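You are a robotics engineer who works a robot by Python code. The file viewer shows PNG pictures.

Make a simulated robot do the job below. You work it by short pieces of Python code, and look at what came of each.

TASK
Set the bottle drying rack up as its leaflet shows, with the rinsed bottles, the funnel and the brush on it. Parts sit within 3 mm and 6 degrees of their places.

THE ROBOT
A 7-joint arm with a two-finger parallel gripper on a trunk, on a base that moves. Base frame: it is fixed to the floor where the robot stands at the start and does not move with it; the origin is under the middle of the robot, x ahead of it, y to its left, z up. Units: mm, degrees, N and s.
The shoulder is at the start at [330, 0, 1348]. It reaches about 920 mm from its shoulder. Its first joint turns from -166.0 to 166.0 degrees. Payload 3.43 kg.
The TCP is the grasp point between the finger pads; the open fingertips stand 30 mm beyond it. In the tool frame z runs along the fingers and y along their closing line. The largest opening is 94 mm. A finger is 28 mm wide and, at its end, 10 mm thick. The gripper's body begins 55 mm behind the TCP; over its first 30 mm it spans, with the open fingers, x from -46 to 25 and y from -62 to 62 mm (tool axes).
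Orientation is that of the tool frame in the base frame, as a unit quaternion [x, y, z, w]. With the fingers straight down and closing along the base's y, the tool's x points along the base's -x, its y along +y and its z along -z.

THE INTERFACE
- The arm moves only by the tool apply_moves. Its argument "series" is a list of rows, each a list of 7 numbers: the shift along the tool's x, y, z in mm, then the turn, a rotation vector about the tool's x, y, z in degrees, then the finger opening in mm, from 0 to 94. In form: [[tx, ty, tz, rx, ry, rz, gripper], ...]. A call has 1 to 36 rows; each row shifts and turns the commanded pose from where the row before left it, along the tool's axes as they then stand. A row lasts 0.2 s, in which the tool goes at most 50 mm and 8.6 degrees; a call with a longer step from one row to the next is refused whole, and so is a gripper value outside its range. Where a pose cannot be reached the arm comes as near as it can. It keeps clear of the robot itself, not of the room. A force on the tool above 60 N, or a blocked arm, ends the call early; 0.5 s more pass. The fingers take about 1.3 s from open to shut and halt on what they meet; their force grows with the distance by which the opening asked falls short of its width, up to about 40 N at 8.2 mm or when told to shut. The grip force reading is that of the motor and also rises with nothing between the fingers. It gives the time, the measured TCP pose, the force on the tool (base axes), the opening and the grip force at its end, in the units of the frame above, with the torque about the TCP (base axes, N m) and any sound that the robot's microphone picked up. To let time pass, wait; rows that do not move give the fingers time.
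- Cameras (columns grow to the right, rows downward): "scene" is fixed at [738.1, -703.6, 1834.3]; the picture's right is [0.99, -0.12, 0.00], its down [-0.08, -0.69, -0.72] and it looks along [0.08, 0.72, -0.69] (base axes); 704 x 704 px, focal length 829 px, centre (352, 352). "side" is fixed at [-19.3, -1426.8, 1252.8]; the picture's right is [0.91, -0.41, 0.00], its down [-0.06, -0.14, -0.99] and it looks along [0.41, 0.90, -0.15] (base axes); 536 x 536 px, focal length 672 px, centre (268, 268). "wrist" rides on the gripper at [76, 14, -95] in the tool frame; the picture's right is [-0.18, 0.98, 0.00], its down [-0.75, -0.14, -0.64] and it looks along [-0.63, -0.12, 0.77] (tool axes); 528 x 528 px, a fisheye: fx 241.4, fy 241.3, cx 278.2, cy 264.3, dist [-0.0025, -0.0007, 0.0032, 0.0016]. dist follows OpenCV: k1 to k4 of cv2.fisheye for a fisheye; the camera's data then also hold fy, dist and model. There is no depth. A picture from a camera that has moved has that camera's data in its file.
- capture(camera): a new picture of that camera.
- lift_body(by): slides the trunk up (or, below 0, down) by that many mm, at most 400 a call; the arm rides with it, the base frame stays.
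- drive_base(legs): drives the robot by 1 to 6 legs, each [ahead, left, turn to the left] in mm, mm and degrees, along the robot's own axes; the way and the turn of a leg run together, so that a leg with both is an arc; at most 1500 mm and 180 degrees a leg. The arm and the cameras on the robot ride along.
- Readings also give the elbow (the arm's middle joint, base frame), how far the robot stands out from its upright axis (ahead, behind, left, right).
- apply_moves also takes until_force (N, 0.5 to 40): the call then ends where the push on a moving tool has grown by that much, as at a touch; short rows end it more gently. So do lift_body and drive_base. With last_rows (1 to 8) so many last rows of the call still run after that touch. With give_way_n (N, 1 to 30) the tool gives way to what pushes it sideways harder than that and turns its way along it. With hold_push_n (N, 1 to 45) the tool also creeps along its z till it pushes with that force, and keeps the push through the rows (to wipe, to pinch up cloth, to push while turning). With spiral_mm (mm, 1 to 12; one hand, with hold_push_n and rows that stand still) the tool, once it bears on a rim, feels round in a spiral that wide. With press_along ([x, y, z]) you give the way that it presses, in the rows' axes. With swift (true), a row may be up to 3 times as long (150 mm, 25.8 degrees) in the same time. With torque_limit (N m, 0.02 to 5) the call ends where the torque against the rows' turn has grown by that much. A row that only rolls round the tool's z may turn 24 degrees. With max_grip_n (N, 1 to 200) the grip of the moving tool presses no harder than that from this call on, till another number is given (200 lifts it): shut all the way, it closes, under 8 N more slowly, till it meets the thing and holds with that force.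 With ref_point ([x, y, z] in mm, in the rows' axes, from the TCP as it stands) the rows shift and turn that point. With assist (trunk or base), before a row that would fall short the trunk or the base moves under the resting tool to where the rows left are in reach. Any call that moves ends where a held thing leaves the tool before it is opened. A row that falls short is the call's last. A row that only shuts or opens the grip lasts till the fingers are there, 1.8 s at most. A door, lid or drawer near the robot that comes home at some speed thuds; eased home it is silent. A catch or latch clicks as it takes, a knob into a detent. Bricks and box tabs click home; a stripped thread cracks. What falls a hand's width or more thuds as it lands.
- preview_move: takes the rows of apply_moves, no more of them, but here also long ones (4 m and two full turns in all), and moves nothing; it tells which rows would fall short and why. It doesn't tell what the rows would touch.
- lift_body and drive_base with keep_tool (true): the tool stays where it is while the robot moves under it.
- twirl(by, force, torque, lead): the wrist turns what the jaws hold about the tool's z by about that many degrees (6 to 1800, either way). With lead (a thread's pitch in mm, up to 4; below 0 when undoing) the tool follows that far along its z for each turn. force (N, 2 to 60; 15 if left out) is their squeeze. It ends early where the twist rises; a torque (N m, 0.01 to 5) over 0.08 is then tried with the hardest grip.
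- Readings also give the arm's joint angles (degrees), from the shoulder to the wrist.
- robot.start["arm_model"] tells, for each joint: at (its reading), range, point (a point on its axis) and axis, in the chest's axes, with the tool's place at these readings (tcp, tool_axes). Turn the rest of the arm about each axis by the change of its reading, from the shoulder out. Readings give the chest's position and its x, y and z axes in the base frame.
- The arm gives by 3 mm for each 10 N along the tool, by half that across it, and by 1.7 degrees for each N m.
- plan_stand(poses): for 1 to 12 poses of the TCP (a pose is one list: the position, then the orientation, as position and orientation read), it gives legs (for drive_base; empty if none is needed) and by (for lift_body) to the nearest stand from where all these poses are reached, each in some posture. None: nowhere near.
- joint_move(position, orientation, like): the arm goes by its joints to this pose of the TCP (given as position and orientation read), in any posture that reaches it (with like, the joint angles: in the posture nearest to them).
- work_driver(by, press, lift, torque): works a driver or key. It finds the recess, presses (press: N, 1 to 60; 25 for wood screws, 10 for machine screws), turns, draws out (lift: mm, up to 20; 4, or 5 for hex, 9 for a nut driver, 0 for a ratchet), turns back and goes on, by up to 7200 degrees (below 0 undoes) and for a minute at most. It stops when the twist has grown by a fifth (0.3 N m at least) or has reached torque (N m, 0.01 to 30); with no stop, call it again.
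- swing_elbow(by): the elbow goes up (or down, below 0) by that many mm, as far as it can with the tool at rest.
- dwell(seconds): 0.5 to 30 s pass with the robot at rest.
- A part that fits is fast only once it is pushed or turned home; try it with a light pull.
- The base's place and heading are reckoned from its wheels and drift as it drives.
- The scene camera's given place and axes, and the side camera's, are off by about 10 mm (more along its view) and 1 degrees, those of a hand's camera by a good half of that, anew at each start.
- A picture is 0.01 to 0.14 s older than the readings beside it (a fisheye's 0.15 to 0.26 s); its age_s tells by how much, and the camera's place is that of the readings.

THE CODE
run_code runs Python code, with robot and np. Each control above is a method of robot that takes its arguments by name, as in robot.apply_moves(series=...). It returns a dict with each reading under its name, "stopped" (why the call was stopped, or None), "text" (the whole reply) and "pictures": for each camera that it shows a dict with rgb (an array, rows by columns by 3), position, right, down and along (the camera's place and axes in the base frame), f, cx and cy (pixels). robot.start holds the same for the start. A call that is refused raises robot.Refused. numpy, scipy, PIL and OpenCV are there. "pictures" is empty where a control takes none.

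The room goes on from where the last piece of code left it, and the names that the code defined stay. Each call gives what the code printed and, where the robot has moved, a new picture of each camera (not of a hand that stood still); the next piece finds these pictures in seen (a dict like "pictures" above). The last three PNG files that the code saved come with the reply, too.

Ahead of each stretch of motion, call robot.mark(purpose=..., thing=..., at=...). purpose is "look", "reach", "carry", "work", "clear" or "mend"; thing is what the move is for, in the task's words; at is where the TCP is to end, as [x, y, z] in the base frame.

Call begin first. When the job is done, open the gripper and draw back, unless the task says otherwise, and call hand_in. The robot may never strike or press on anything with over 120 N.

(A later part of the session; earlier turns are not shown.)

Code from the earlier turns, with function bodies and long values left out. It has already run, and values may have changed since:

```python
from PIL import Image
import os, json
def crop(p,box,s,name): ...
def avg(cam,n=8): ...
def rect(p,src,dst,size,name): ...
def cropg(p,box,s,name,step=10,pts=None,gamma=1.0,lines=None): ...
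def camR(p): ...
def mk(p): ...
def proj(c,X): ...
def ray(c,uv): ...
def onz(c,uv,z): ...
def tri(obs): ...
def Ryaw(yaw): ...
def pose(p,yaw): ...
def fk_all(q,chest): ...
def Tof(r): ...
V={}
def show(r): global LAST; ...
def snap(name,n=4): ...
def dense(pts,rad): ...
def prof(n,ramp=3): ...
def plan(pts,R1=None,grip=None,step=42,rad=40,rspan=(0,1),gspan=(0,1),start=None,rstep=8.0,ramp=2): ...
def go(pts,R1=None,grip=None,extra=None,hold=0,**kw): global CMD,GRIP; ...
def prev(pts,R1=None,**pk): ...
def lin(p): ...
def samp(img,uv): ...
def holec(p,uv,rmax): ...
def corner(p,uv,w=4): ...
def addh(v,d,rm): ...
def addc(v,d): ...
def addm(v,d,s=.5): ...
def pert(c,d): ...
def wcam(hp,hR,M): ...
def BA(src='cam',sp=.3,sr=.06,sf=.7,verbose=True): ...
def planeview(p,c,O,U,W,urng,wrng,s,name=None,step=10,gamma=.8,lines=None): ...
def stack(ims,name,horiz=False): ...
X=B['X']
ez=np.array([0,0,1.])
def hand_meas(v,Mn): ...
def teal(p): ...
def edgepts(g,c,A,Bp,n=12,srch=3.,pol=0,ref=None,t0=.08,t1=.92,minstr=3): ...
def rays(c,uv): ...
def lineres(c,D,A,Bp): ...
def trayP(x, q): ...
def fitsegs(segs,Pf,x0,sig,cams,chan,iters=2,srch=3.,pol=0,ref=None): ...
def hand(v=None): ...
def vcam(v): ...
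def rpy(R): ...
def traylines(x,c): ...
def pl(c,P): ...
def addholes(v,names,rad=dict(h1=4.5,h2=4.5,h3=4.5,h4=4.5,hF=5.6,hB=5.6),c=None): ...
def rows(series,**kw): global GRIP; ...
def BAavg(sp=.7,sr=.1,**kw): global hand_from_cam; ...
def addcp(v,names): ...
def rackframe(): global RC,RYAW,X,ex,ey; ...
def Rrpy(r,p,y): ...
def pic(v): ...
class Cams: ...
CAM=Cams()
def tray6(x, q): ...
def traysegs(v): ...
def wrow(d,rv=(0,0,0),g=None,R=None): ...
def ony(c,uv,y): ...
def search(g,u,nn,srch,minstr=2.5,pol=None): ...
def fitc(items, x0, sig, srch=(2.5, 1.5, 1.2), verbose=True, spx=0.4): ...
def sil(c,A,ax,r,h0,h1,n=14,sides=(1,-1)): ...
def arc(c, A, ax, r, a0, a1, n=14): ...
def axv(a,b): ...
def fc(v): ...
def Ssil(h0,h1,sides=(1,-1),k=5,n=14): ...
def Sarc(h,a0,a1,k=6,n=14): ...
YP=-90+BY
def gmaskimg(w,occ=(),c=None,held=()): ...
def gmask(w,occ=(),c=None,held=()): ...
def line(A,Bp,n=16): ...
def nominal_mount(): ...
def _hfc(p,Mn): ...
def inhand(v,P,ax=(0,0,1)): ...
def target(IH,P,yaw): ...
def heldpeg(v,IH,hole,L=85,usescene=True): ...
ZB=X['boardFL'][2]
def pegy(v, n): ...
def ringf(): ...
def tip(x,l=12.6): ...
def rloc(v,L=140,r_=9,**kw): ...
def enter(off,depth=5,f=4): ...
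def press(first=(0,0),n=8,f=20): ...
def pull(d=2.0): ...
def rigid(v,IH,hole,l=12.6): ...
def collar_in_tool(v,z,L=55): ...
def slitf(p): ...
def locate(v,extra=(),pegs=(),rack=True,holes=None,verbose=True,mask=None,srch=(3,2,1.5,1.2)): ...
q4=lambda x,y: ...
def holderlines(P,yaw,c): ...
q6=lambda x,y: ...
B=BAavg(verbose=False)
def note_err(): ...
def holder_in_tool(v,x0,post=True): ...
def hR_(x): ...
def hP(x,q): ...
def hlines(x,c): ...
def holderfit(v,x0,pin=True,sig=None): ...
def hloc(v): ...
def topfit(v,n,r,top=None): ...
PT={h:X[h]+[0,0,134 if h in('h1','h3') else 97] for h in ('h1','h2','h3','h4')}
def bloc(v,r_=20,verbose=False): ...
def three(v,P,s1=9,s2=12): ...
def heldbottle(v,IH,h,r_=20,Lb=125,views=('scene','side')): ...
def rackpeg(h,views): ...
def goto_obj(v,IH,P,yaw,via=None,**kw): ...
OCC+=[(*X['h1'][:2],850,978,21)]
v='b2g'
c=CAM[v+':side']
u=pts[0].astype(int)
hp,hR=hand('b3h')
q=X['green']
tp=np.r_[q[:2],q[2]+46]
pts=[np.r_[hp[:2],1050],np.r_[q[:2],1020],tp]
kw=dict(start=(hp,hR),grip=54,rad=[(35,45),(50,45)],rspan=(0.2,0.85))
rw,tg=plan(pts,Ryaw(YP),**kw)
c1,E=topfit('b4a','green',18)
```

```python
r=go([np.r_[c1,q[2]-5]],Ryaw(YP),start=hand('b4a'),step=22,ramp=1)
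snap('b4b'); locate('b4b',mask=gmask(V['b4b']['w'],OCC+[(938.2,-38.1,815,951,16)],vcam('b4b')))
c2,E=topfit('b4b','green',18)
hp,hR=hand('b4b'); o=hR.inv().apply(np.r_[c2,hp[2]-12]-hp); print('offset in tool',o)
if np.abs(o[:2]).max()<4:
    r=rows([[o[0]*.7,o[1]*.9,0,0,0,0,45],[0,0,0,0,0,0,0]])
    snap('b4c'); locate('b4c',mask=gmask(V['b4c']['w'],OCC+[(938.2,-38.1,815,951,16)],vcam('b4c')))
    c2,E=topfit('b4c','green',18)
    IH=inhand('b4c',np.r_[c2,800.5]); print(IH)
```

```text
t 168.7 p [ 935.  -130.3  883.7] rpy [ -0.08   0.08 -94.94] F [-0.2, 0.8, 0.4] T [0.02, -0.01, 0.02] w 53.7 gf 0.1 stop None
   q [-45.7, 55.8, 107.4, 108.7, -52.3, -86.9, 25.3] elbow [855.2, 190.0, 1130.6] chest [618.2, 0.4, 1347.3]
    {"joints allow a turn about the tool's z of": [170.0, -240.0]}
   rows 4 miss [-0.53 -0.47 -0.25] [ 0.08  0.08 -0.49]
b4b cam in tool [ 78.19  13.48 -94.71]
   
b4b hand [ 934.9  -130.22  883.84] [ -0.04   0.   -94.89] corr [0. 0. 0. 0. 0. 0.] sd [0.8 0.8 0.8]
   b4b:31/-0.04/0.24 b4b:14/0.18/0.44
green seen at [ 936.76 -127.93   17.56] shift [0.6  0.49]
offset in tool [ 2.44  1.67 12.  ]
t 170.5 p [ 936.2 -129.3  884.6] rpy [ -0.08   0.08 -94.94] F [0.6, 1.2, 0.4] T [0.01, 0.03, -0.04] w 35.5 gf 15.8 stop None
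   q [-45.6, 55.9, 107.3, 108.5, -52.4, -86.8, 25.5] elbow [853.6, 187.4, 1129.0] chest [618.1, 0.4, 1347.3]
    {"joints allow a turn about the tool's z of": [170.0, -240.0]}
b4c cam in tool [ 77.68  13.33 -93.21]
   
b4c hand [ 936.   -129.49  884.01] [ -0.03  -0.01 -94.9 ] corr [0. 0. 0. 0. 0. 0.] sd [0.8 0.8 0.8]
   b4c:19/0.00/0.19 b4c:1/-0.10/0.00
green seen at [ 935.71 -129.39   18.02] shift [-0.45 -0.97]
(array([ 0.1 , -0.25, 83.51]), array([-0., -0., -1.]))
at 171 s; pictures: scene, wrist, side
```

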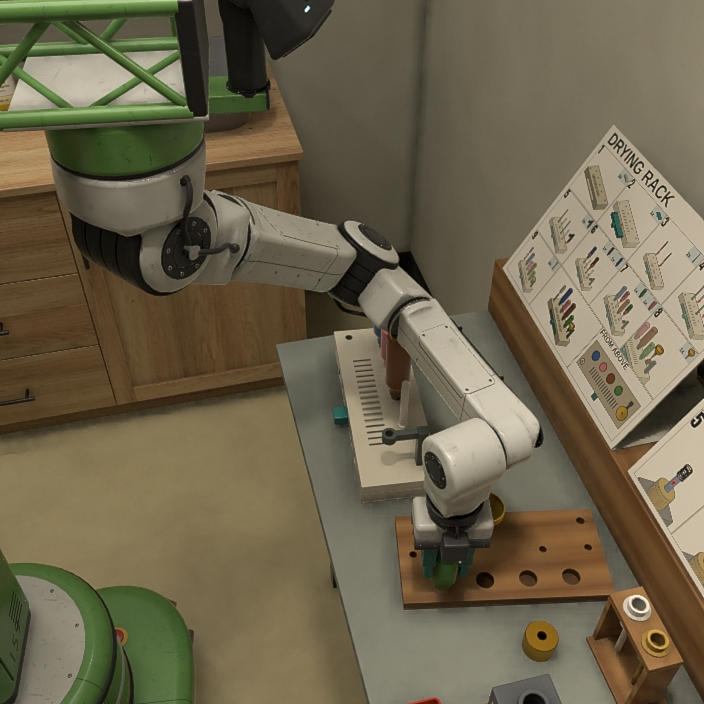

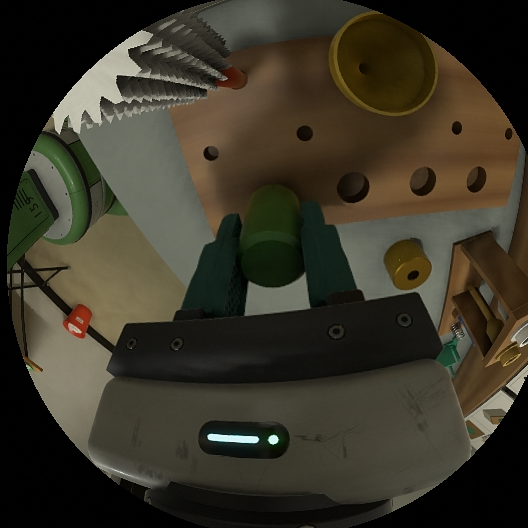

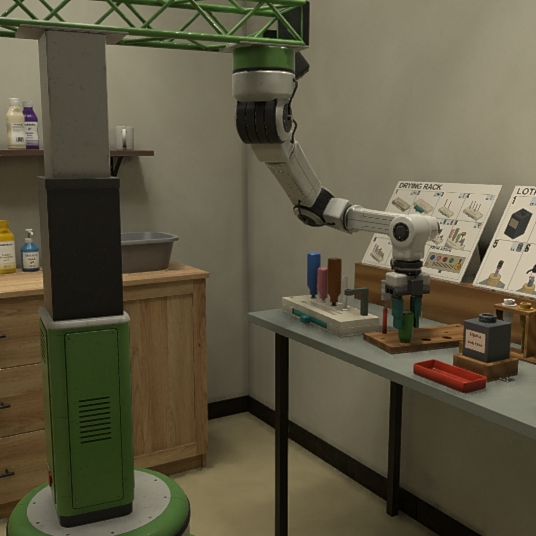

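```python
hp,hR=hand('b4c')
tp,tR=target(IH,PT['h4']+[0.4,-0.1,13],YP)
robot.mark(purpose='carry',thing='green bottle',at=[float(tp[0]),float(tp[1]),float(tp[2]-100)])
pts=[np.r_[hp[:2],1072],np.r_[tp[:2],1066],tp]
kw=dict(start=(hp,hR),rad=[(55,55),(45,25)],rspan=(0.15,0.8))
rw,tg=plan(pts,tR,**kw); print(len(rw)); print(robot.preview_move(series=rw)['text'][:400])
P_,s_=dense([hp]+pts,kw['rad']); m_=P_-[0,0,83.6]
d_=np.linalg.norm(m_[:,:2]-X['brush'][:2],axis=1); print('min mouth z near brush',m_[d_<50,2].min())
r=go(pts,tR,**kw)
snap('b4d'); bloc('b4d',18,verbose=True); rigid('b4d',IH,PT['h4'],l=0)
three('b4d',PT['h4']+[0,0,20])
```

```text
13
every row is in reach
min mouth z near brush 986.8483418767154
t 173.5 p [ 924.6  136.5 1031.9] rpy [  0.09  -0.24 -94.46] F [0.3, 0.4, -0.5] T [0.01, -0.03, 0.0] w 35.5 gf 15.4 stop None
   q [-86.1, 77.7, 100.7, 121.6, -73.9, -87.4, 57.4] elbow [680.3, 356.8, 1260.3] chest [618.0, 0.5, 1347.4]
    {"joints allow a turn about the tool's z of": [50.0, -240.0]}
   rows 13 miss [-1.39 -0.61 -2.15] [-0.23 -0.1  -0.01]
b4d cam in tool [ 77.49  13.64 -94.9 ]
   b4d:6/-0.17/0.04 b4d:23/-0.12/0.09 b4d:24/-0.12/0.06 b4d:44/-0.08/0.14
b4d hand [ 924.38  136.02 1032.3 ] [  0.12  -0.22 -94.49] corr [-0.07 -0.42  0.32 -0.02 -0.01 -0.03] sd [0.33 0.31 0.26]
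  rigid tip-hole [-1.01 -1.5  11.25] tilt [-0.14  0.22]
at 174 s; pictures: scene, wrist, side, b.png
```

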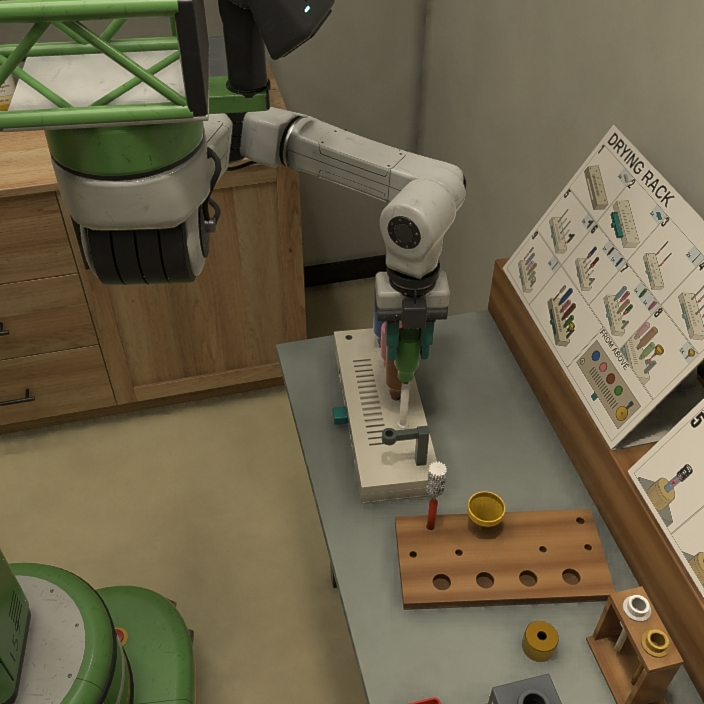

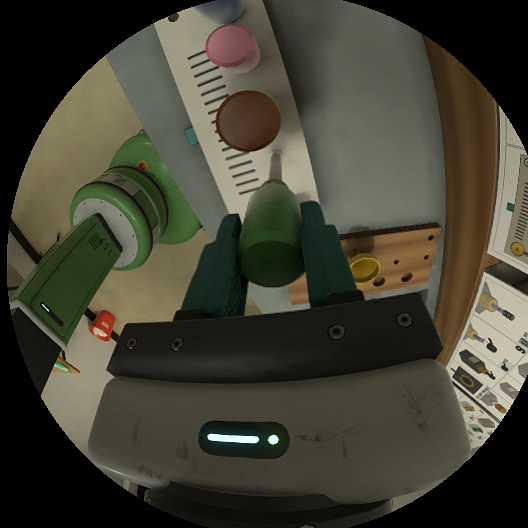

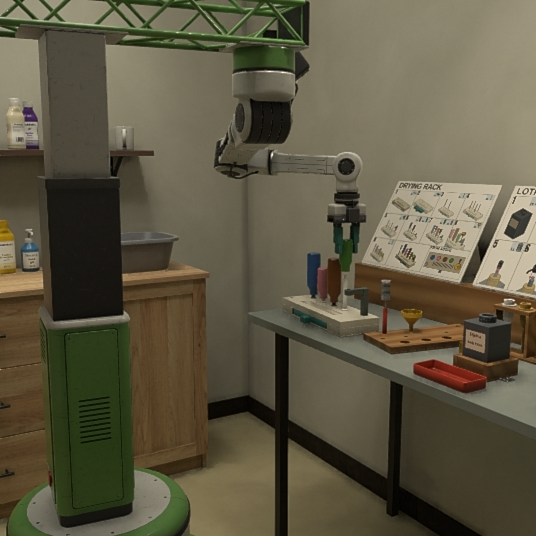

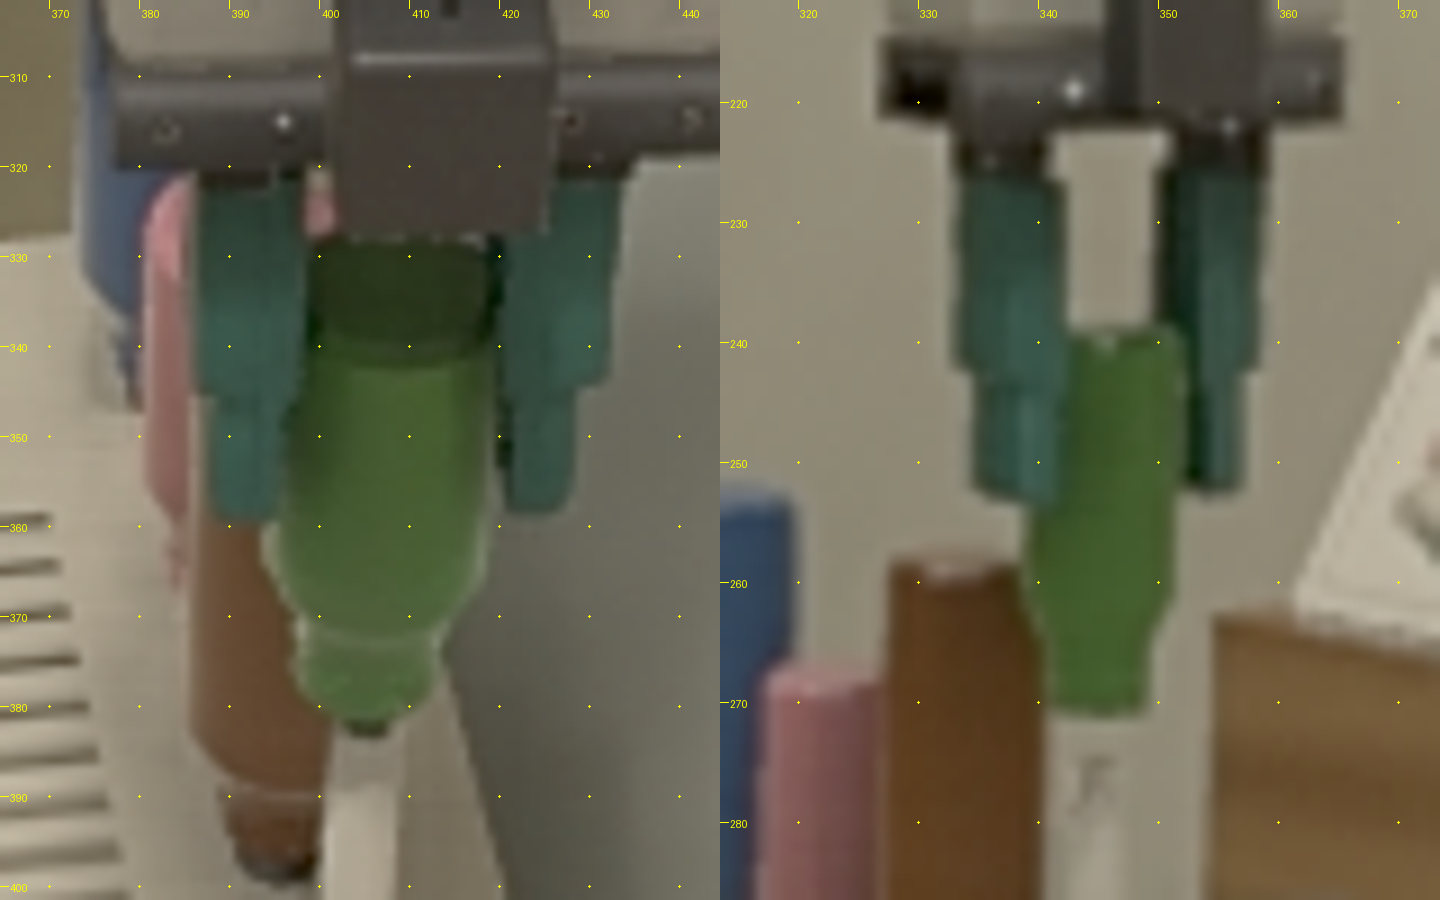

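```python
r=goto_obj('b4d',IH,PT['h4']+[0.2,-0.3,-13],YP,via=19,step=5,ramp=0,rad=3,rspan=(0,.35),until_force=3)
snap('b4e'); bloc('b4e',18); o=rigid('b4e',IH,PT['h4'],l=0)
if r['stopped'] is None:
    r=goto_obj('b4e',IH,PT['h4']+[0.2,-0.1,-74],YP,step=18,ramp=1)
    snap('b4f'); bloc('b4f',18); o=rigid('b4f',IH,PT['h4'],l=0)
    three('b4f',PT['h4']+[0,0,-60])
```

```text
t 175.0 p [ 926.3  137.8 1010. ] rpy [ -0.32  -0.17 -94.46] F [0.7, 1.1, -1.0] T [0.0, 0.02, -0.02] w 35.5 gf 15.1 stop None
   q [-85.8, 76.0, 103.0, 119.5, -71.7, -86.3, 58.3] elbow [680.8, 352.7, 1250.4] chest [618.1, 0.4, 1347.3]
    {"joints allow a turn about the tool's z of": [50.0, -240.0]}
   rows 5 miss [0.51 0.89 1.95] [-0.14  0.3  -0.01]
b4e cam in tool [ 77.01  14.41 -94.42]
b4e hand [ 926.73  138.32 1010.27] [ -0.31  -0.11 -94.4 ] corr [ 0.2   0.86  0.44  0.02 -0.02  0.02] sd [0.3  0.29 0.26]
  rigid tip-hole [  0.73   0.99 -10.77] tilt [0.28 0.08]
t 176.3 p [923.5 135.7 945.8] rpy [ -0.02   0.49 -94.46] F [-0.3, 0.2, 0.0] T [0.02, 0.0, 0.05] w 35.5 gf 15.1 stop None
   q [-86.1, 71.8, 110.1, 115.7, -64.2, -81.1, 59.2] elbow [678.1, 344.6, 1219.7] chest [617.1, 0.1, 1345.8]
    {"joints allow a turn about the tool's z of": [80.0, -260.0]}
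   rows 5 miss [-2.29 -1.41 -1.25] [ 0.5  -0.05 -0.01]
b4f cam in tool [ 77.83  14.12 -93.95]
b4f hand [923.77 136.99 945.33] [  0.02   0.46 -94.41] corr [ 0.1   1.35 -0.19  0.02 -0.01 -0.  ] sd [0.21 0.22 0.33]
  rigid tip-hole [ -1.7    0.46 -75.72] tilt [-0.09 -0.47]
at 176 s; pictures: scene, wrist, side, b.png
```

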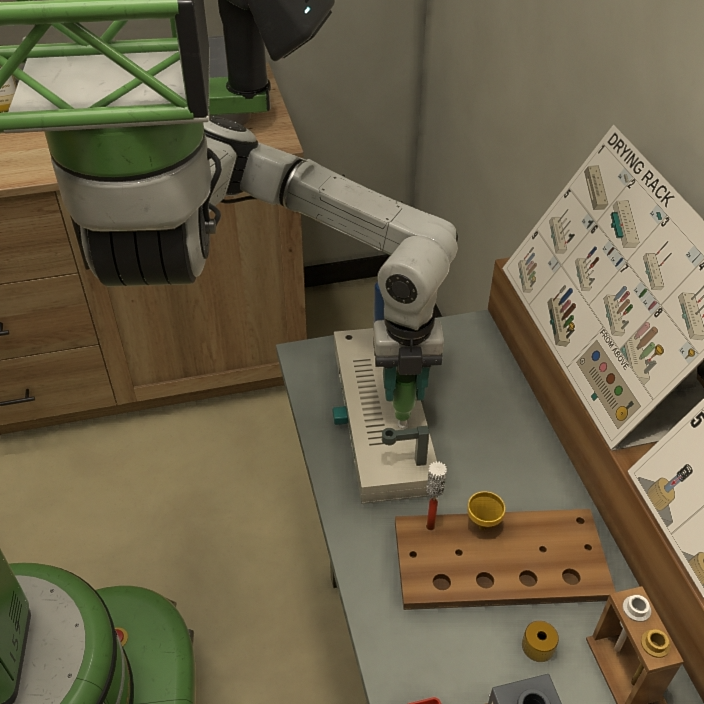

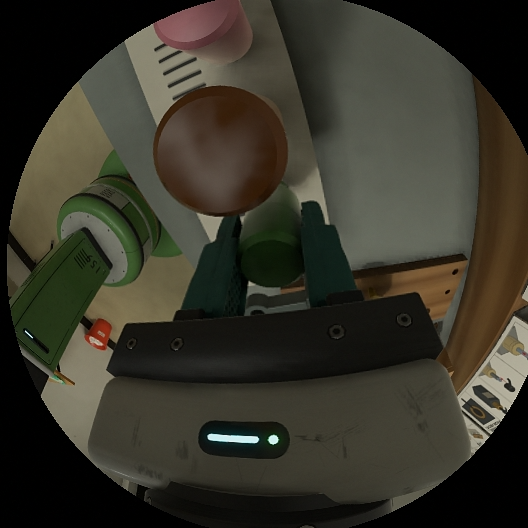

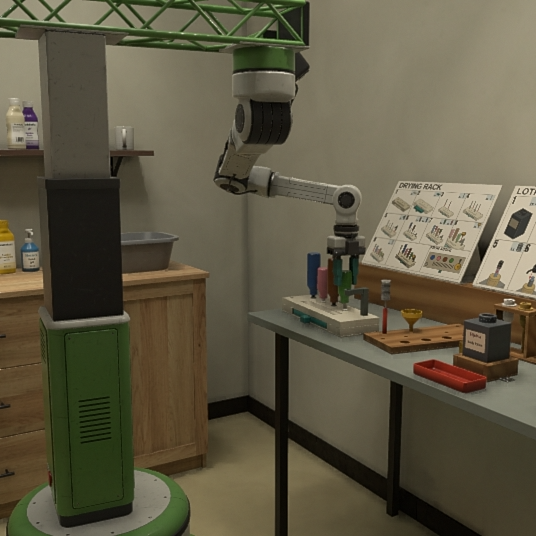

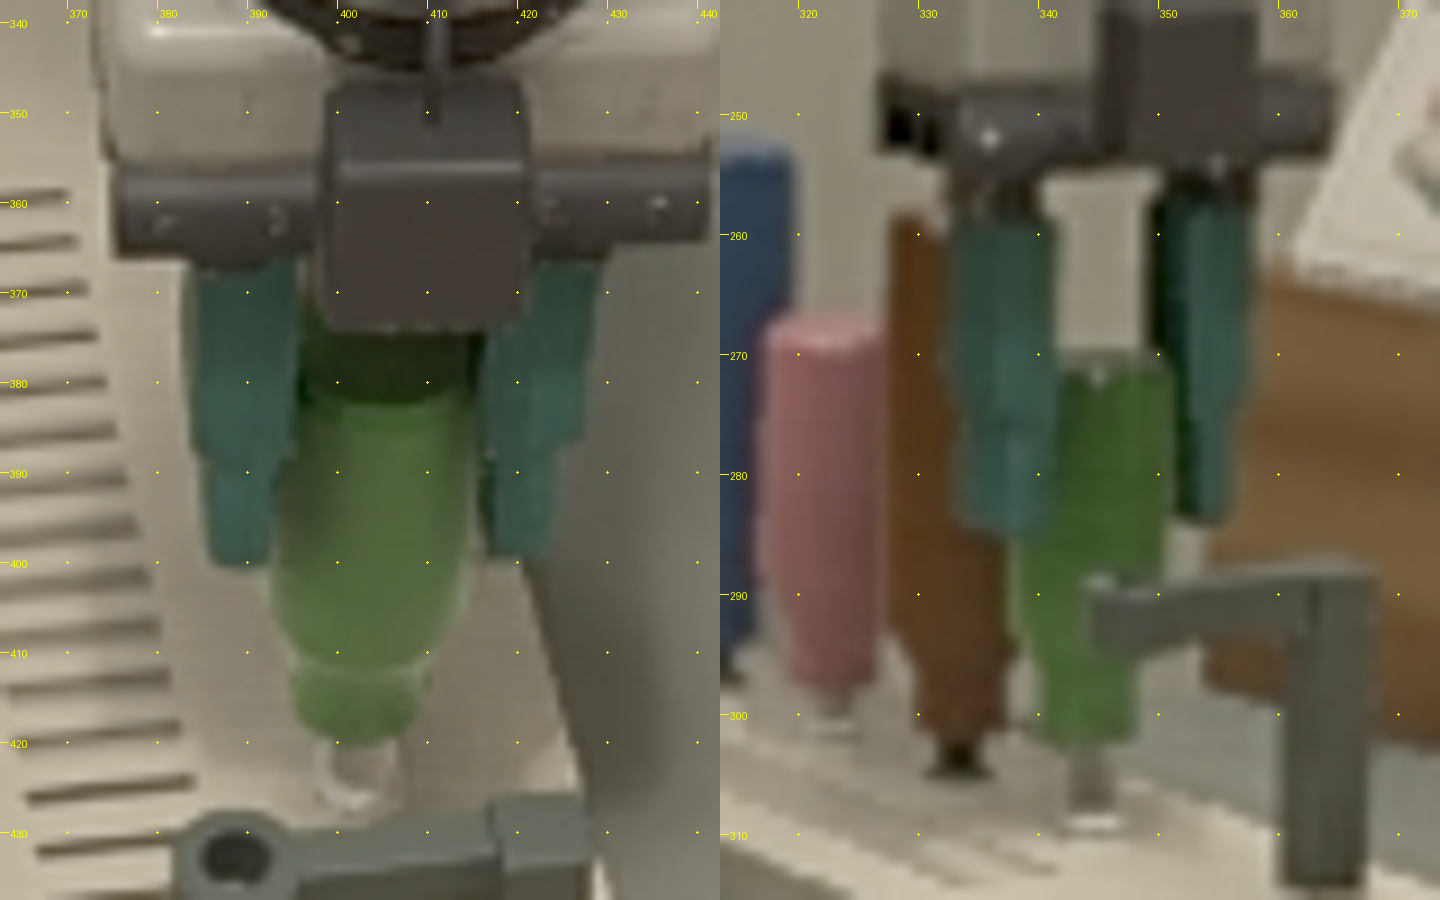

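```python
r=rows([wrow([1.7,0,-3])]+[wrow([0,0,-1.8])]*8,until_force=3)
snap('b4g'); bloc('b4g',18); o=rigid('b4g',IH,PT['h4'],l=0)
three('b4g',PT['h4']+[0,0,-60])
```

```text
t 178.4 p [925.6 136.4 934.4] rpy [ -0.02   0.49 -94.46] F [0.2, -0.5, 0.7] T [0.04, 0.05, 0.02] w 35.5 gf 15.4 stop stopped in row 8: the force on the tool changed by as much as was asked; the commanded pose now lies on the row's line, as far along as the tool got
   q [-85.7, 71.0, 110.8, 114.2, -63.4, -80.2, 59.9] elbow [677.0, 340.7, 1211.6] chest [617.1, 0.1, 1345.8]
    {"joints allow a turn about the tool's z of": [80.0, -260.0], 'stopped in row 8': "the force on the tool changed by as much as was asked; the commanded pose now lies on the row's line, as far along as the tool got"}
b4g cam in tool [ 78.06  14.41 -93.95]
b4g hand [926.54 137.32 933.41] [  0.08   0.43 -94.42] corr [ 0.61  0.88 -0.71 -0.01 -0.03  0.03] sd [0.2  0.22 0.36]
  rigid tip-hole [  1.16   0.74 -87.64] tilt [-0.14 -0.43]
at 178 s; pictures: scene, wrist, side, b.png
```

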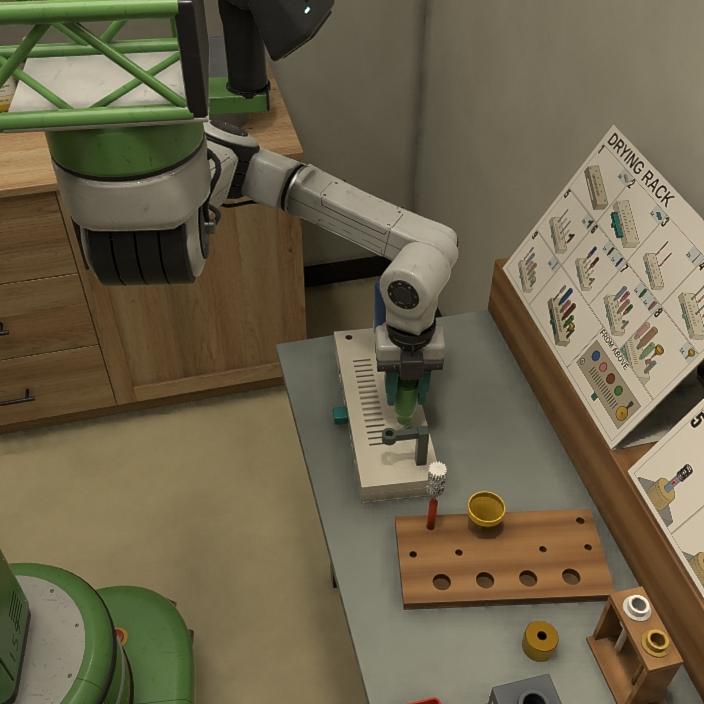

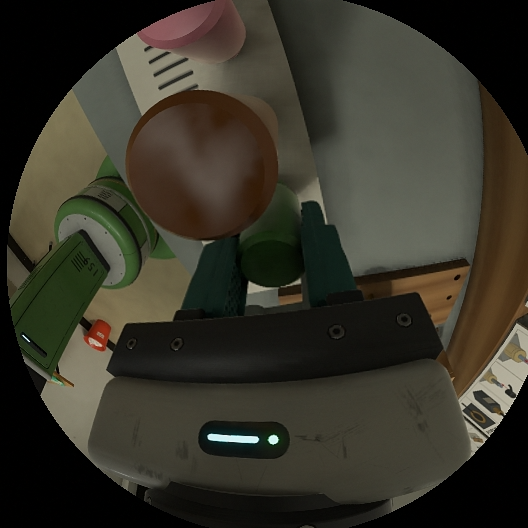

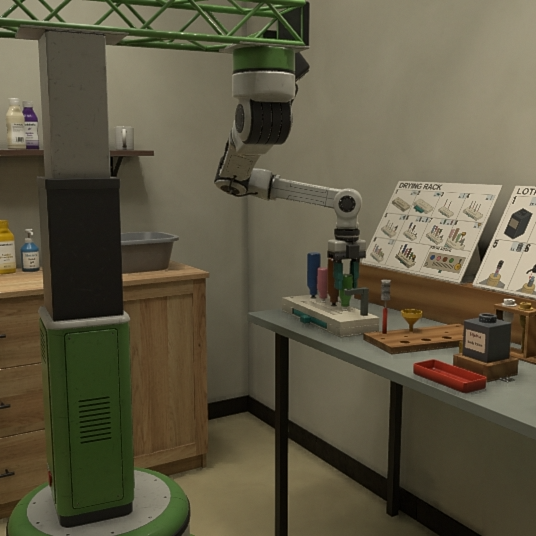

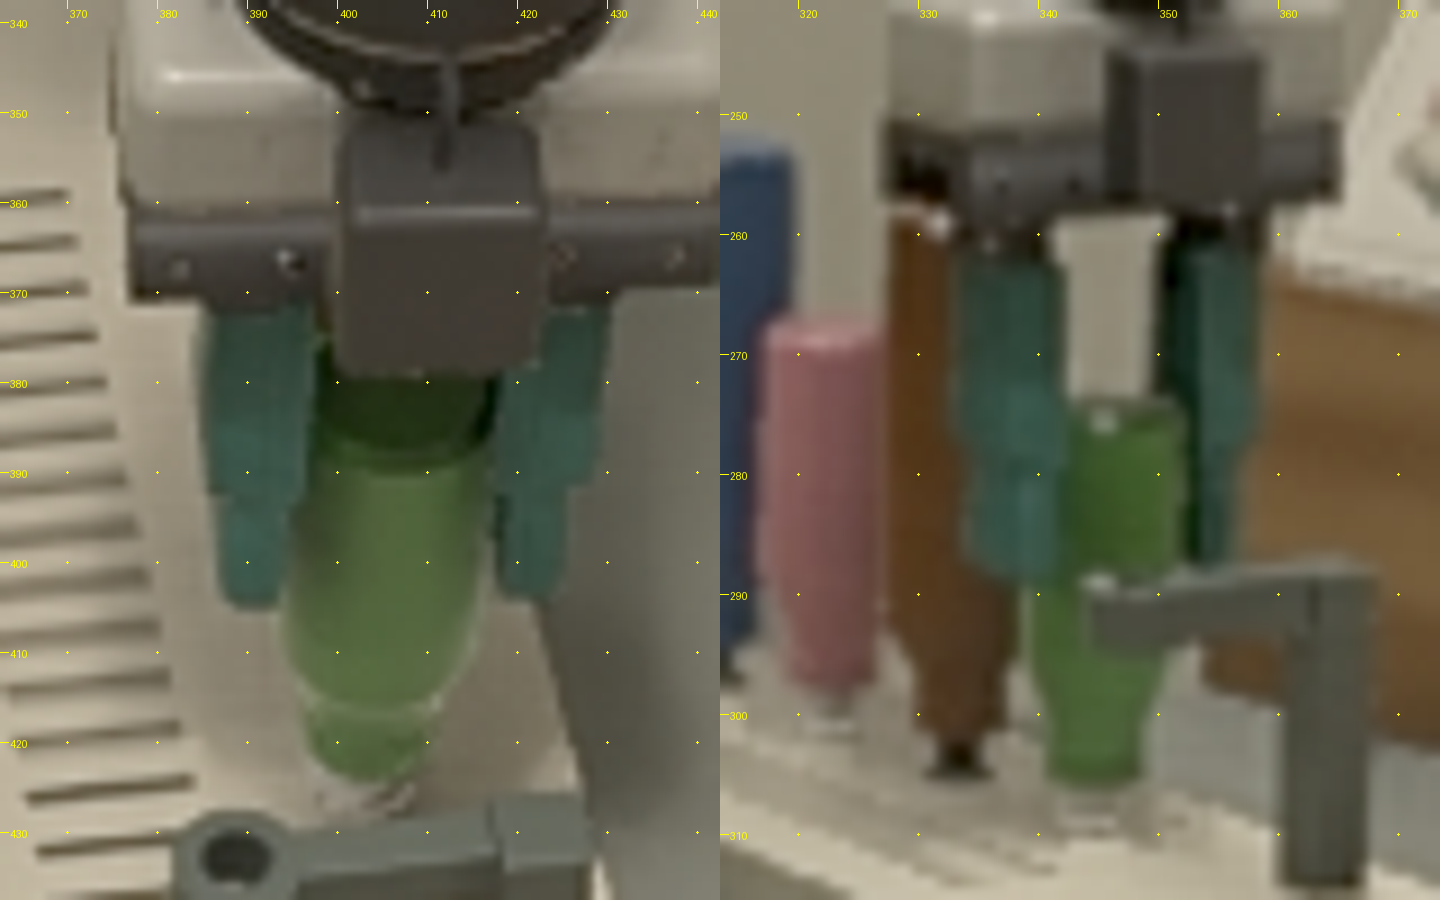

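```python
robot.mark(purpose='clear',thing='green bottle',at=[926,137,1020])
r=rows([wrow([0,0,0],g=54)])
snap('b4h',n=8); bloc('b4h',18)
OCC.append((*X['h4'][:2],850,939,19))
F=X['funnel']; print(F)
ims=[]
for v,hw,s in (('b4h:scene',32,11),('b4h:side',20,17.6)):
    u=proj(CAM[v],F-[0,0,20]).astype(int); cropg(pic(v),(u[0]-hw,u[1]-hw,u[0]+hw,u[1]+hw),s,'a.png',gamma=.7); ims.append(Image.open('a.png').copy())
stack(ims,'a.png',True)
# which wrist views see the funnel
L=[]
for v in CAM:
    if ':' in v or v in('scene','side'): continue
    c=CAM[v]; u=proj(c,F-[0,0,20]); d=F-c['t']; 
    if np.linalg.norm(u-[278,264])<235 and u[1]<300 and gmask(V[v]['w'])(u[None])[0]: L.append((v,round(np.linalg.norm(d)),round(np.degrees(np.arctan2(-d[2],np.hypot(*d[:2])))),round(np.degrees(np.arctan2(d[1],d[0])))))
print(L)
```

```text
t 179.2 p [925.7 136.5 934. ] rpy [ -0.02   0.49 -94.46] F [0.2, -0.2, -0.5] T [0.02, -0.01, -0.01] w 53.4 gf 0.1 stop None
   q [-85.7, 70.9, 110.9, 114.2, -63.4, -80.2, 59.9] elbow [677.0, 340.7, 1211.6] chest [617.1, 0.1, 1345.8]
    {'mean force': [0.57, -0.11, 0.22], "joints allow a turn about the tool's z of": [80.0, -260.0]}
b4h cam in tool [ 78.06  14.51 -93.85]
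b4h hand [926.62 137.38 933.08] [  0.07   0.43 -94.42] corr [ 0.56  0.85 -0.59 -0.01 -0.03  0.03] sd [0.2  0.22 0.36]
[1012.06  -48.86  865.43]
Traceback (most recent call last):
  File "code99", line 12, in <module>
    for v in CAM:
             ^^^
  File "code23", line 8, in __getitem__
    def __getitem__(s,v): return B['cams'][v.split(':')[1]] if ':' in v else vcam(v)
                                                               ^^^^^^^^
TypeError: argument of type 'int' is not iterable
at 179 s; pictures: scene, wrist, side, a.png
```

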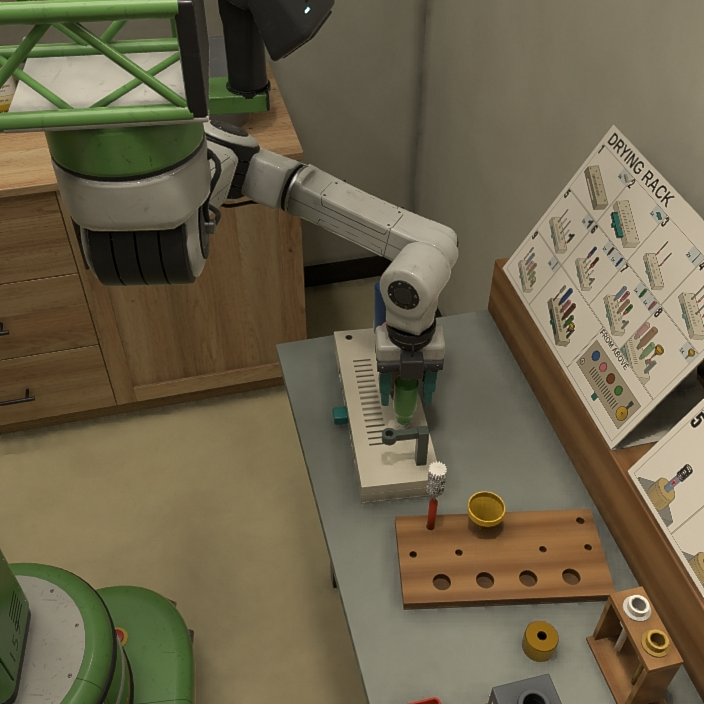

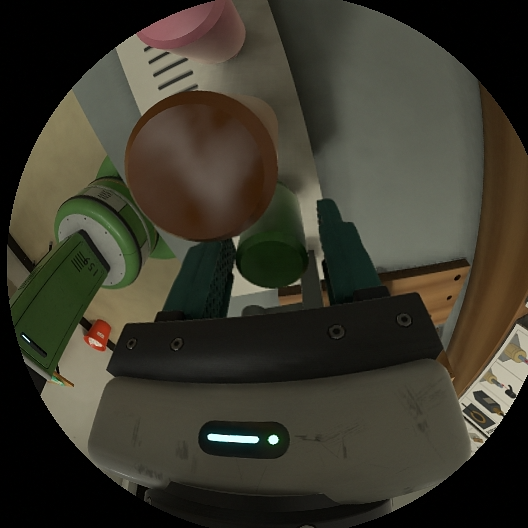

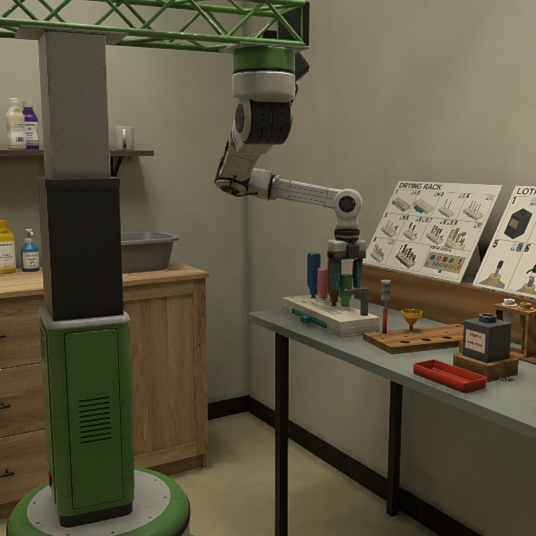

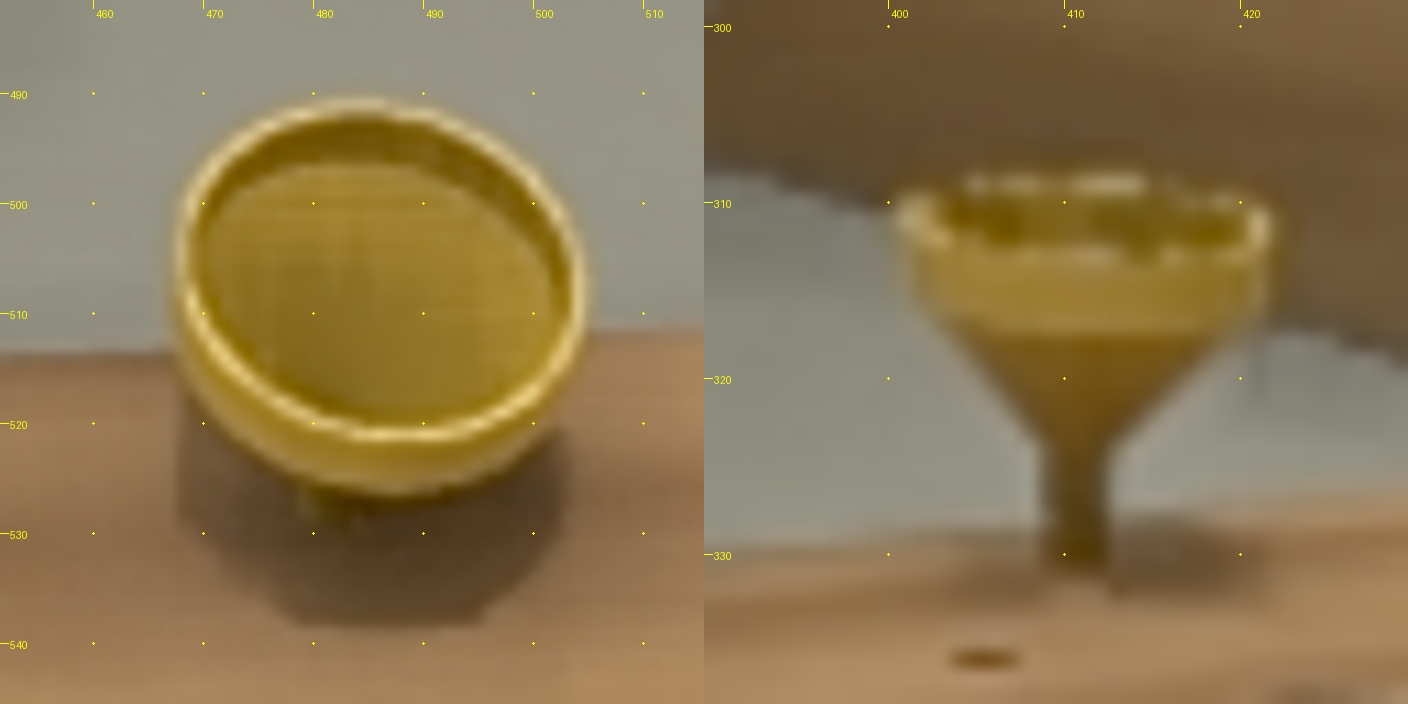

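```python
def seeing(F,off=20):
    L=[]
    for v in V:
        try: c=CAM[v]
        except Exception as e: continue
        u=proj(c,F-[0,0,off]); d=F-c['t']
        if np.linalg.norm(u-[278,264])<240 and u[1]<310 and gmask(V[v]['w'])(u[None])[0]: L.append((v,round(np.linalg.norm(d)),round(np.degrees(np.arctan2(-d[2],np.hypot(*d[:2])))),round(np.degrees(np.arctan2(d[1],d[0])))))
    return L
print(seeing(F))
print(seeing(X['brush']-[0,0,50],0))
print(B.keys())
```

```text
[('v1', 391, 42, 51), ('v2', 295, 61, 18), ('v3', 308, 38, -70), ('p1a', 244, 68, -25), ('p1b', 192, 61, -25), ('p1c', 192, 61, -25), ('p2a', 277, 54, -173), ('p2b', 235, 46, -173), ('p2c', 237, 46, -173), ('p3b', 146, 74, -56), ('p3c', 143, 74, -60), ('p4b', 172, 54, -166), ('p4c', 171, 54, -165), ('h_d', 262, 42, -40), ('h_e', 254, 41, -41), ('h_f', 248, 40, -41), ('h_g', 240, 38, -41), ('b1a', 217, 69, 113), ('b1d', 536, 39, -67), ('b1e', 521, 36, -67), ('b1f', 470, 26, -67), ('b1g', 464, 25, -68), ('b2a', 228, 61, 35), ('b2b', 180, 54, 35), ('b2c', 180, 54, 35), ('b2d', 458, 46, -60), ('b2e', 437, 44, -60), ('b2f', 375, 33, -59), ('b2g', 368, 32, -60), ('b2h', 368, 32, -59), ('b3a', 177, 67, 167), ('b3b', 133, 58, 165), ('b3c', 133, 59, 164), ('b4a', 175, 72, 7), ('b4b', 126, 64, 10), ('b4c', 126, 65, 9)]
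[('v1', 345, 41, 66), ('v2', 238, 70, 42), ('v3', 266, 35, -88), ('p1a', 193, 81, -73), ('p1b', 136, 77, -70), ('p1c', 136, 77, -69), ('p2a', 302, 38, -178), ('p3b', 119, 62, -156), ('p3c', 117, 60, -156), ('p4b', 202, 31, -175), ('p4c', 201, 31, -175), ('h_d', 195, 46, -57), ('h_e', 188, 45, -59), ('h_f', 182, 43, -58), ('h_g', 174, 39, -59), ('b1d', 488, 38, -77), ('b1e', 474, 35, -77), ('b1f', 426, 24, -77), ('b1g', 420, 22, -77), ('b2a', 180, 66, 79), ('b2b', 132, 56, 80), ('b2c', 132, 56, 80), ('b2d', 405, 47, -72), ('b2e', 383, 45, -72), ('b2f', 322, 32, -71), ('b2g', 315, 30, -72), ('b2h', 315, 30, -72), ('b3a', 191, 42, 170), ('b4a', 133, 79, 137), ('b4b', 83, 70, 134), ('b4c', 83, 70, 137)]
dict_keys(['M', 'cams', 'hands', 'X', 'Mn'])
at 179 s; pictures: none, as the robot has not moved
```

```python
def yel(p):
    a=(p['rgb'] if isinstance(p,dict) else p)
    return lin(p)
# x: rim top centre(3), tilt(2), R outer(5), r stem(6), rim height(7), R inner(8)
vs=['v1','v2','v3','p1a','p2a','p2b','p3b','p4b','b1a','b2a','b2b','b3a','b3b','b4a','b4b','b2g','b1g']
ims=[]
for v in ['p2b','p4b','b3b','b4b','b2b','v3','h_g','b2g']:
    c=CAM[v]; u=proj(c,F-[0,0,20]).astype(int); hw=int(241*48/np.linalg.norm(F-c['t'])*1.15)
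    ls=[proj(c,arc(c,F,ez,26,0,360,60)[0]),proj(c,arc(c,np.r_[F[:2],ZB],ez,5,-90,90,20)[0])]
    cropg(pic(v),(u[0]-hw,u[1]-hw,u[0]+hw,u[1]+hw),200/hw,'a.png',gamma=.7,step=0,lines=ls); ims.append(Image.open('a.png').copy())
stack(ims[:4],'a.png',True); stack(ims[4:],'b.png',True); stack([Image.open('a.png').copy(),Image.open('b.png').copy()],'a.png',False); os.remove('b.png')
```

```text
at 179 s; pictures: a.png
```

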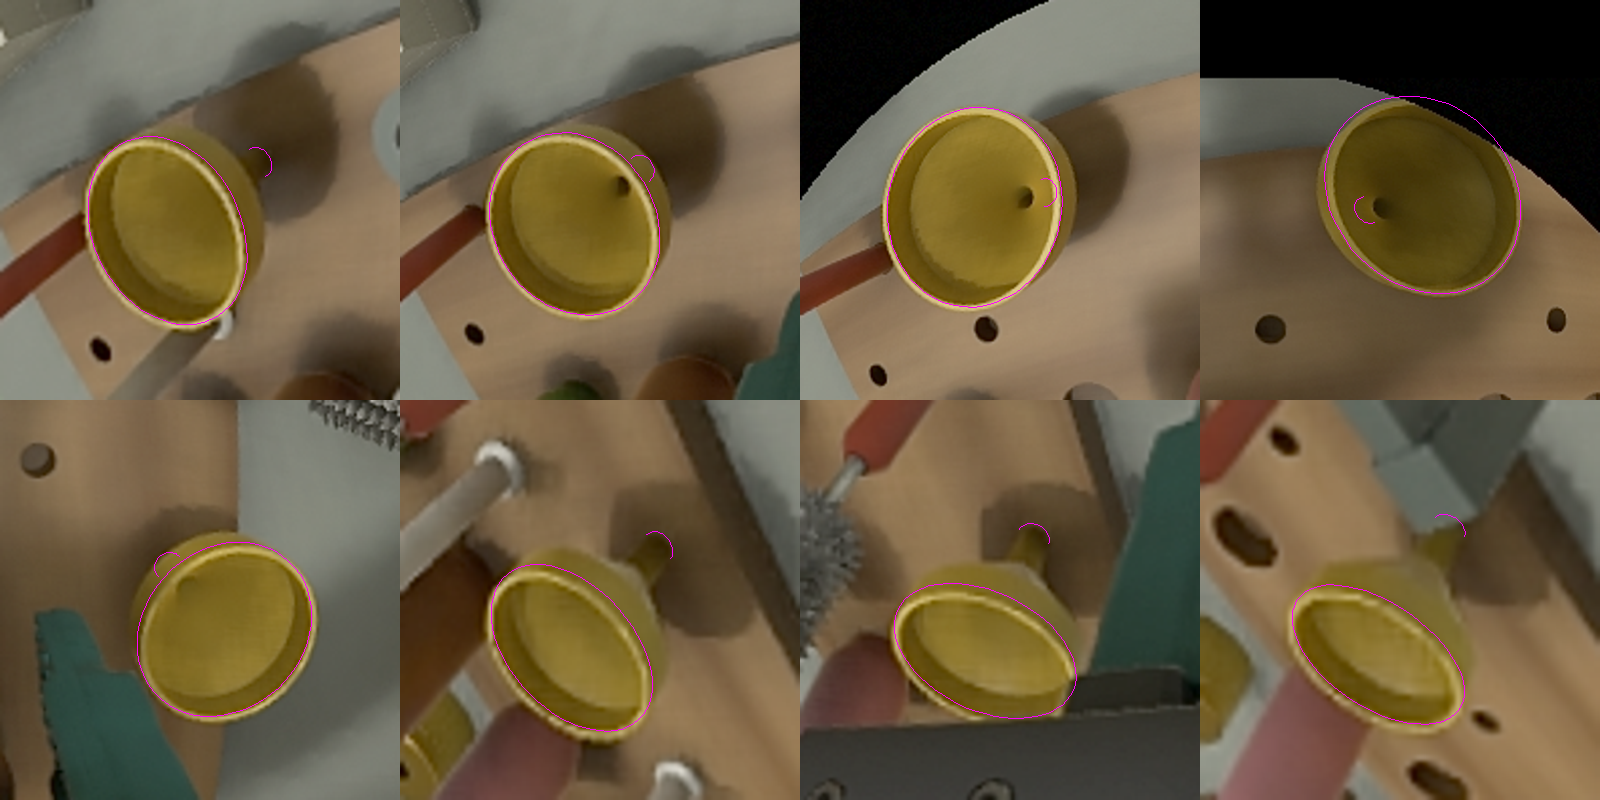

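```python
vs=['v2','v3','p1a','p2a','p2b','p3b','p4b','b1a','b2a','b2b','b3a','b3b','b3c','b4a','b4b','h_d','b2g']
# params: 0-2 rim centre,3-4 tilt,5 Rout,6 Rin,7 r stem,8 rim h,9 throat depth,10 throat r, then per view cam shifts
x0=[1012.3,-49.3,866.5,0,0,26,24,5,10,32,3.3]; sg=[2,2,2,2,2,1,1,.7,2,3,.7]
def shifted(v,i,s=None):
    c0=CAM[v]
    def cf(x):
        c=dict(c0); c['t']=c0['t']+x[i:i+3]; return c
    return cf
A=lambda x:axv(x[3],x[4])
items=[]
for v in vs:
    i=len(x0); x0+=[0,0,0]; sg+=[.6]*3; cf=shifted(v,i); m=dict(mask=gmask(V[v]['w']))
    items+=[(v,cf,Sarc(0,100,260,k=5,n=16),m),(v,cf,Sarc(0,0,350,k=6,n=30),m)]
    d=F-CAM[v]['t']; el=np.degrees(np.arctan2(-d[2],np.hypot(*d[:2])))
    if el>45: items+=[(v,cf,lambda x,c:arc(c,x[:3]-x[8]*A(x),A(x),x[5],-60,60,12),m)]
    if el>57 and np.linalg.norm(d)<230: items+=[(v,cf,lambda x,c:arc(c,x[:3]-x[9]*A(x),A(x),x[10],-80,80,10),m)]
    if v in('v3','h_d'): items+=[(v,cf,Ssil(-50,-42,k=7,n=4),m)]
for v in ('b4h:scene','b4h:side'):
    i=len(x0); x0+=[0,0,0]; sg+=[.6]*3; cf=shifted(v,i)
    if 'scene' in v: items+=[(v,cf,Sarc(0,100,260,k=5,n=16)),(v,cf,lambda x,c:arc(c,x[:3]-x[8]*A(x),A(x),x[5],-60,60,12))]
    else: items+=[(v,cf,Ssil(-42,-35,k=7,n=3)),(v,cf,Ssil(-8,-2,k=5,n=3))]
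xf,sd,E=fitc(items,x0,sg,srch=(1.8,1.5,1.2,1.2)); print(xf[:11],sd[:11]); print(xf[11:].reshape(-1,3).T)
ims=[]
for v in ['p2b','p3b','b3b','b4b','b2b','v3','h_d','b4a']:
    its=[it for it in items if it[0]==v]; c=its[0][1](xf); u=proj(c,F-[0,0,20]).astype(int); hw=int(241*48/np.linalg.norm(F-c['t'])*1.15)
    ls=[proj(c,it[2](xf,c)[0]) for it in its]
    cropg(pic(v),(u[0]-hw,u[1]-hw,u[0]+hw,u[1]+hw),200/hw,'a.png',gamma=.7,step=0,lines=ls); ims.append(Image.open('a.png').copy())
stack(ims[:4],'a.png',True); stack(ims[4:],'b.png',True); stack([Image.open('a.png').copy(),Image.open('b.png').copy()],'a.png',False); os.remove('b.png')
```

```text
v2:9/0.09/0.16 v2:22/0.09/0.20 v2:12/-0.16/0.23 v3:7/0.22/0.19 v3:20/0.20/0.16 v3:7/-0.00/0.18 p1a:16/0.01/0.09 p1a:30/0.05/0.12 p1a:11/-0.41/0.45 p2a:15/0.16/0.05 p2a:27/0.14/0.07 p2a:12/0.12/0.45 p2b:15/0.10/0.07 p2b:29/0.05/0.10 p2b:7/0.41/0.37 p3b:16/0.01/0.08 p3b:30/-0.05/0.17 p3b:4/0.29/0.46 p3b:10/0.05/0.31 p4b:16/0.04/0.07 p4b:30/-0.03/0.15 p4b:10/0.13/0.39 b1a:16/-0.00/0.09 b1a:30/0.00/0.11 b1a:8/-0.18/0.59 b1a:10/-0.08/0.12 b2a:16/0.01/0.09 b2a:30/0.01/0.12 b2a:9/-0.20/0.30 b2a:10/-0.10/0.13 b2b:14/0.05/0.09 b2b:25/-0.04/0.18 b2b:12/0.14/0.47 b3a:16/0.03/0.05 b3a:30/-0.02/0.07 b3a:8/-0.40/0.67 b3a:10/0.06/0.10 b3b:16/0.00/0.06 b3b:30/-0.01/0.09 b3b:8/-0.43/0.38 b3b:10/0.02/0.10 b3c:16/0.00/0.07 b3c:30/-0.02/0.08 b3c:8/-0.44/0.31 b3c:10/0.09/0.09 b4a:16/-0.06/0.07 b4a:30/-0.15/0.12 b4a:3/0.76/0.11 b4a:10/-0.08/0.16 b4b:9/0.06/0.09 b4b:23/0.06/0.15 b4b:5/-0.59/0.74 b4b:10/0.01/0.08 h_d:10/0.12/0.10 h_d:18/0.19/0.13 h_d:8/0.03/0.37 b2g:16/-0.04/0.10 b2g:29/-0.19/0.49 b4h:scene:16/0.21/0.10 b4h:scene:12/0.22/0.25 b4h:side:6/-0.06/0.19 b4h:side:5/-0.70/0.18
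[1012.36  -48.96  867.88    0.11   -0.05   24.18   24.12    5.05   15.17   34.76    3.65] [0.15 0.15 0.24 0.07 0.08 0.04 0.04 0.14 0.16 0.3  0.07]
[[ 0.26 -0.44  0.47  0.72  0.41  0.1  -0.03 -0.7   0.34  0.15 -1.02 -0.78 -0.55  0.9   0.72 -0.79  0.4  -0.18  0.01]
 [-0.23  0.17 -0.43 -0.26  0.12 -0.26  0.01 -0.26 -0.   -0.37 -0.39  0.53  0.25  0.62  0.77 -0.28 -0.46  0.44  0.01]
 [ 0.19  0.35  0.    0.89  0.82 -0.65  0.16 -0.48 -0.14  0.15 -0.11 -1.13 -1.36 -1.64  1.21  0.34  0.83  0.43 -0.  ]]
at 179 s; pictures: a.png
```

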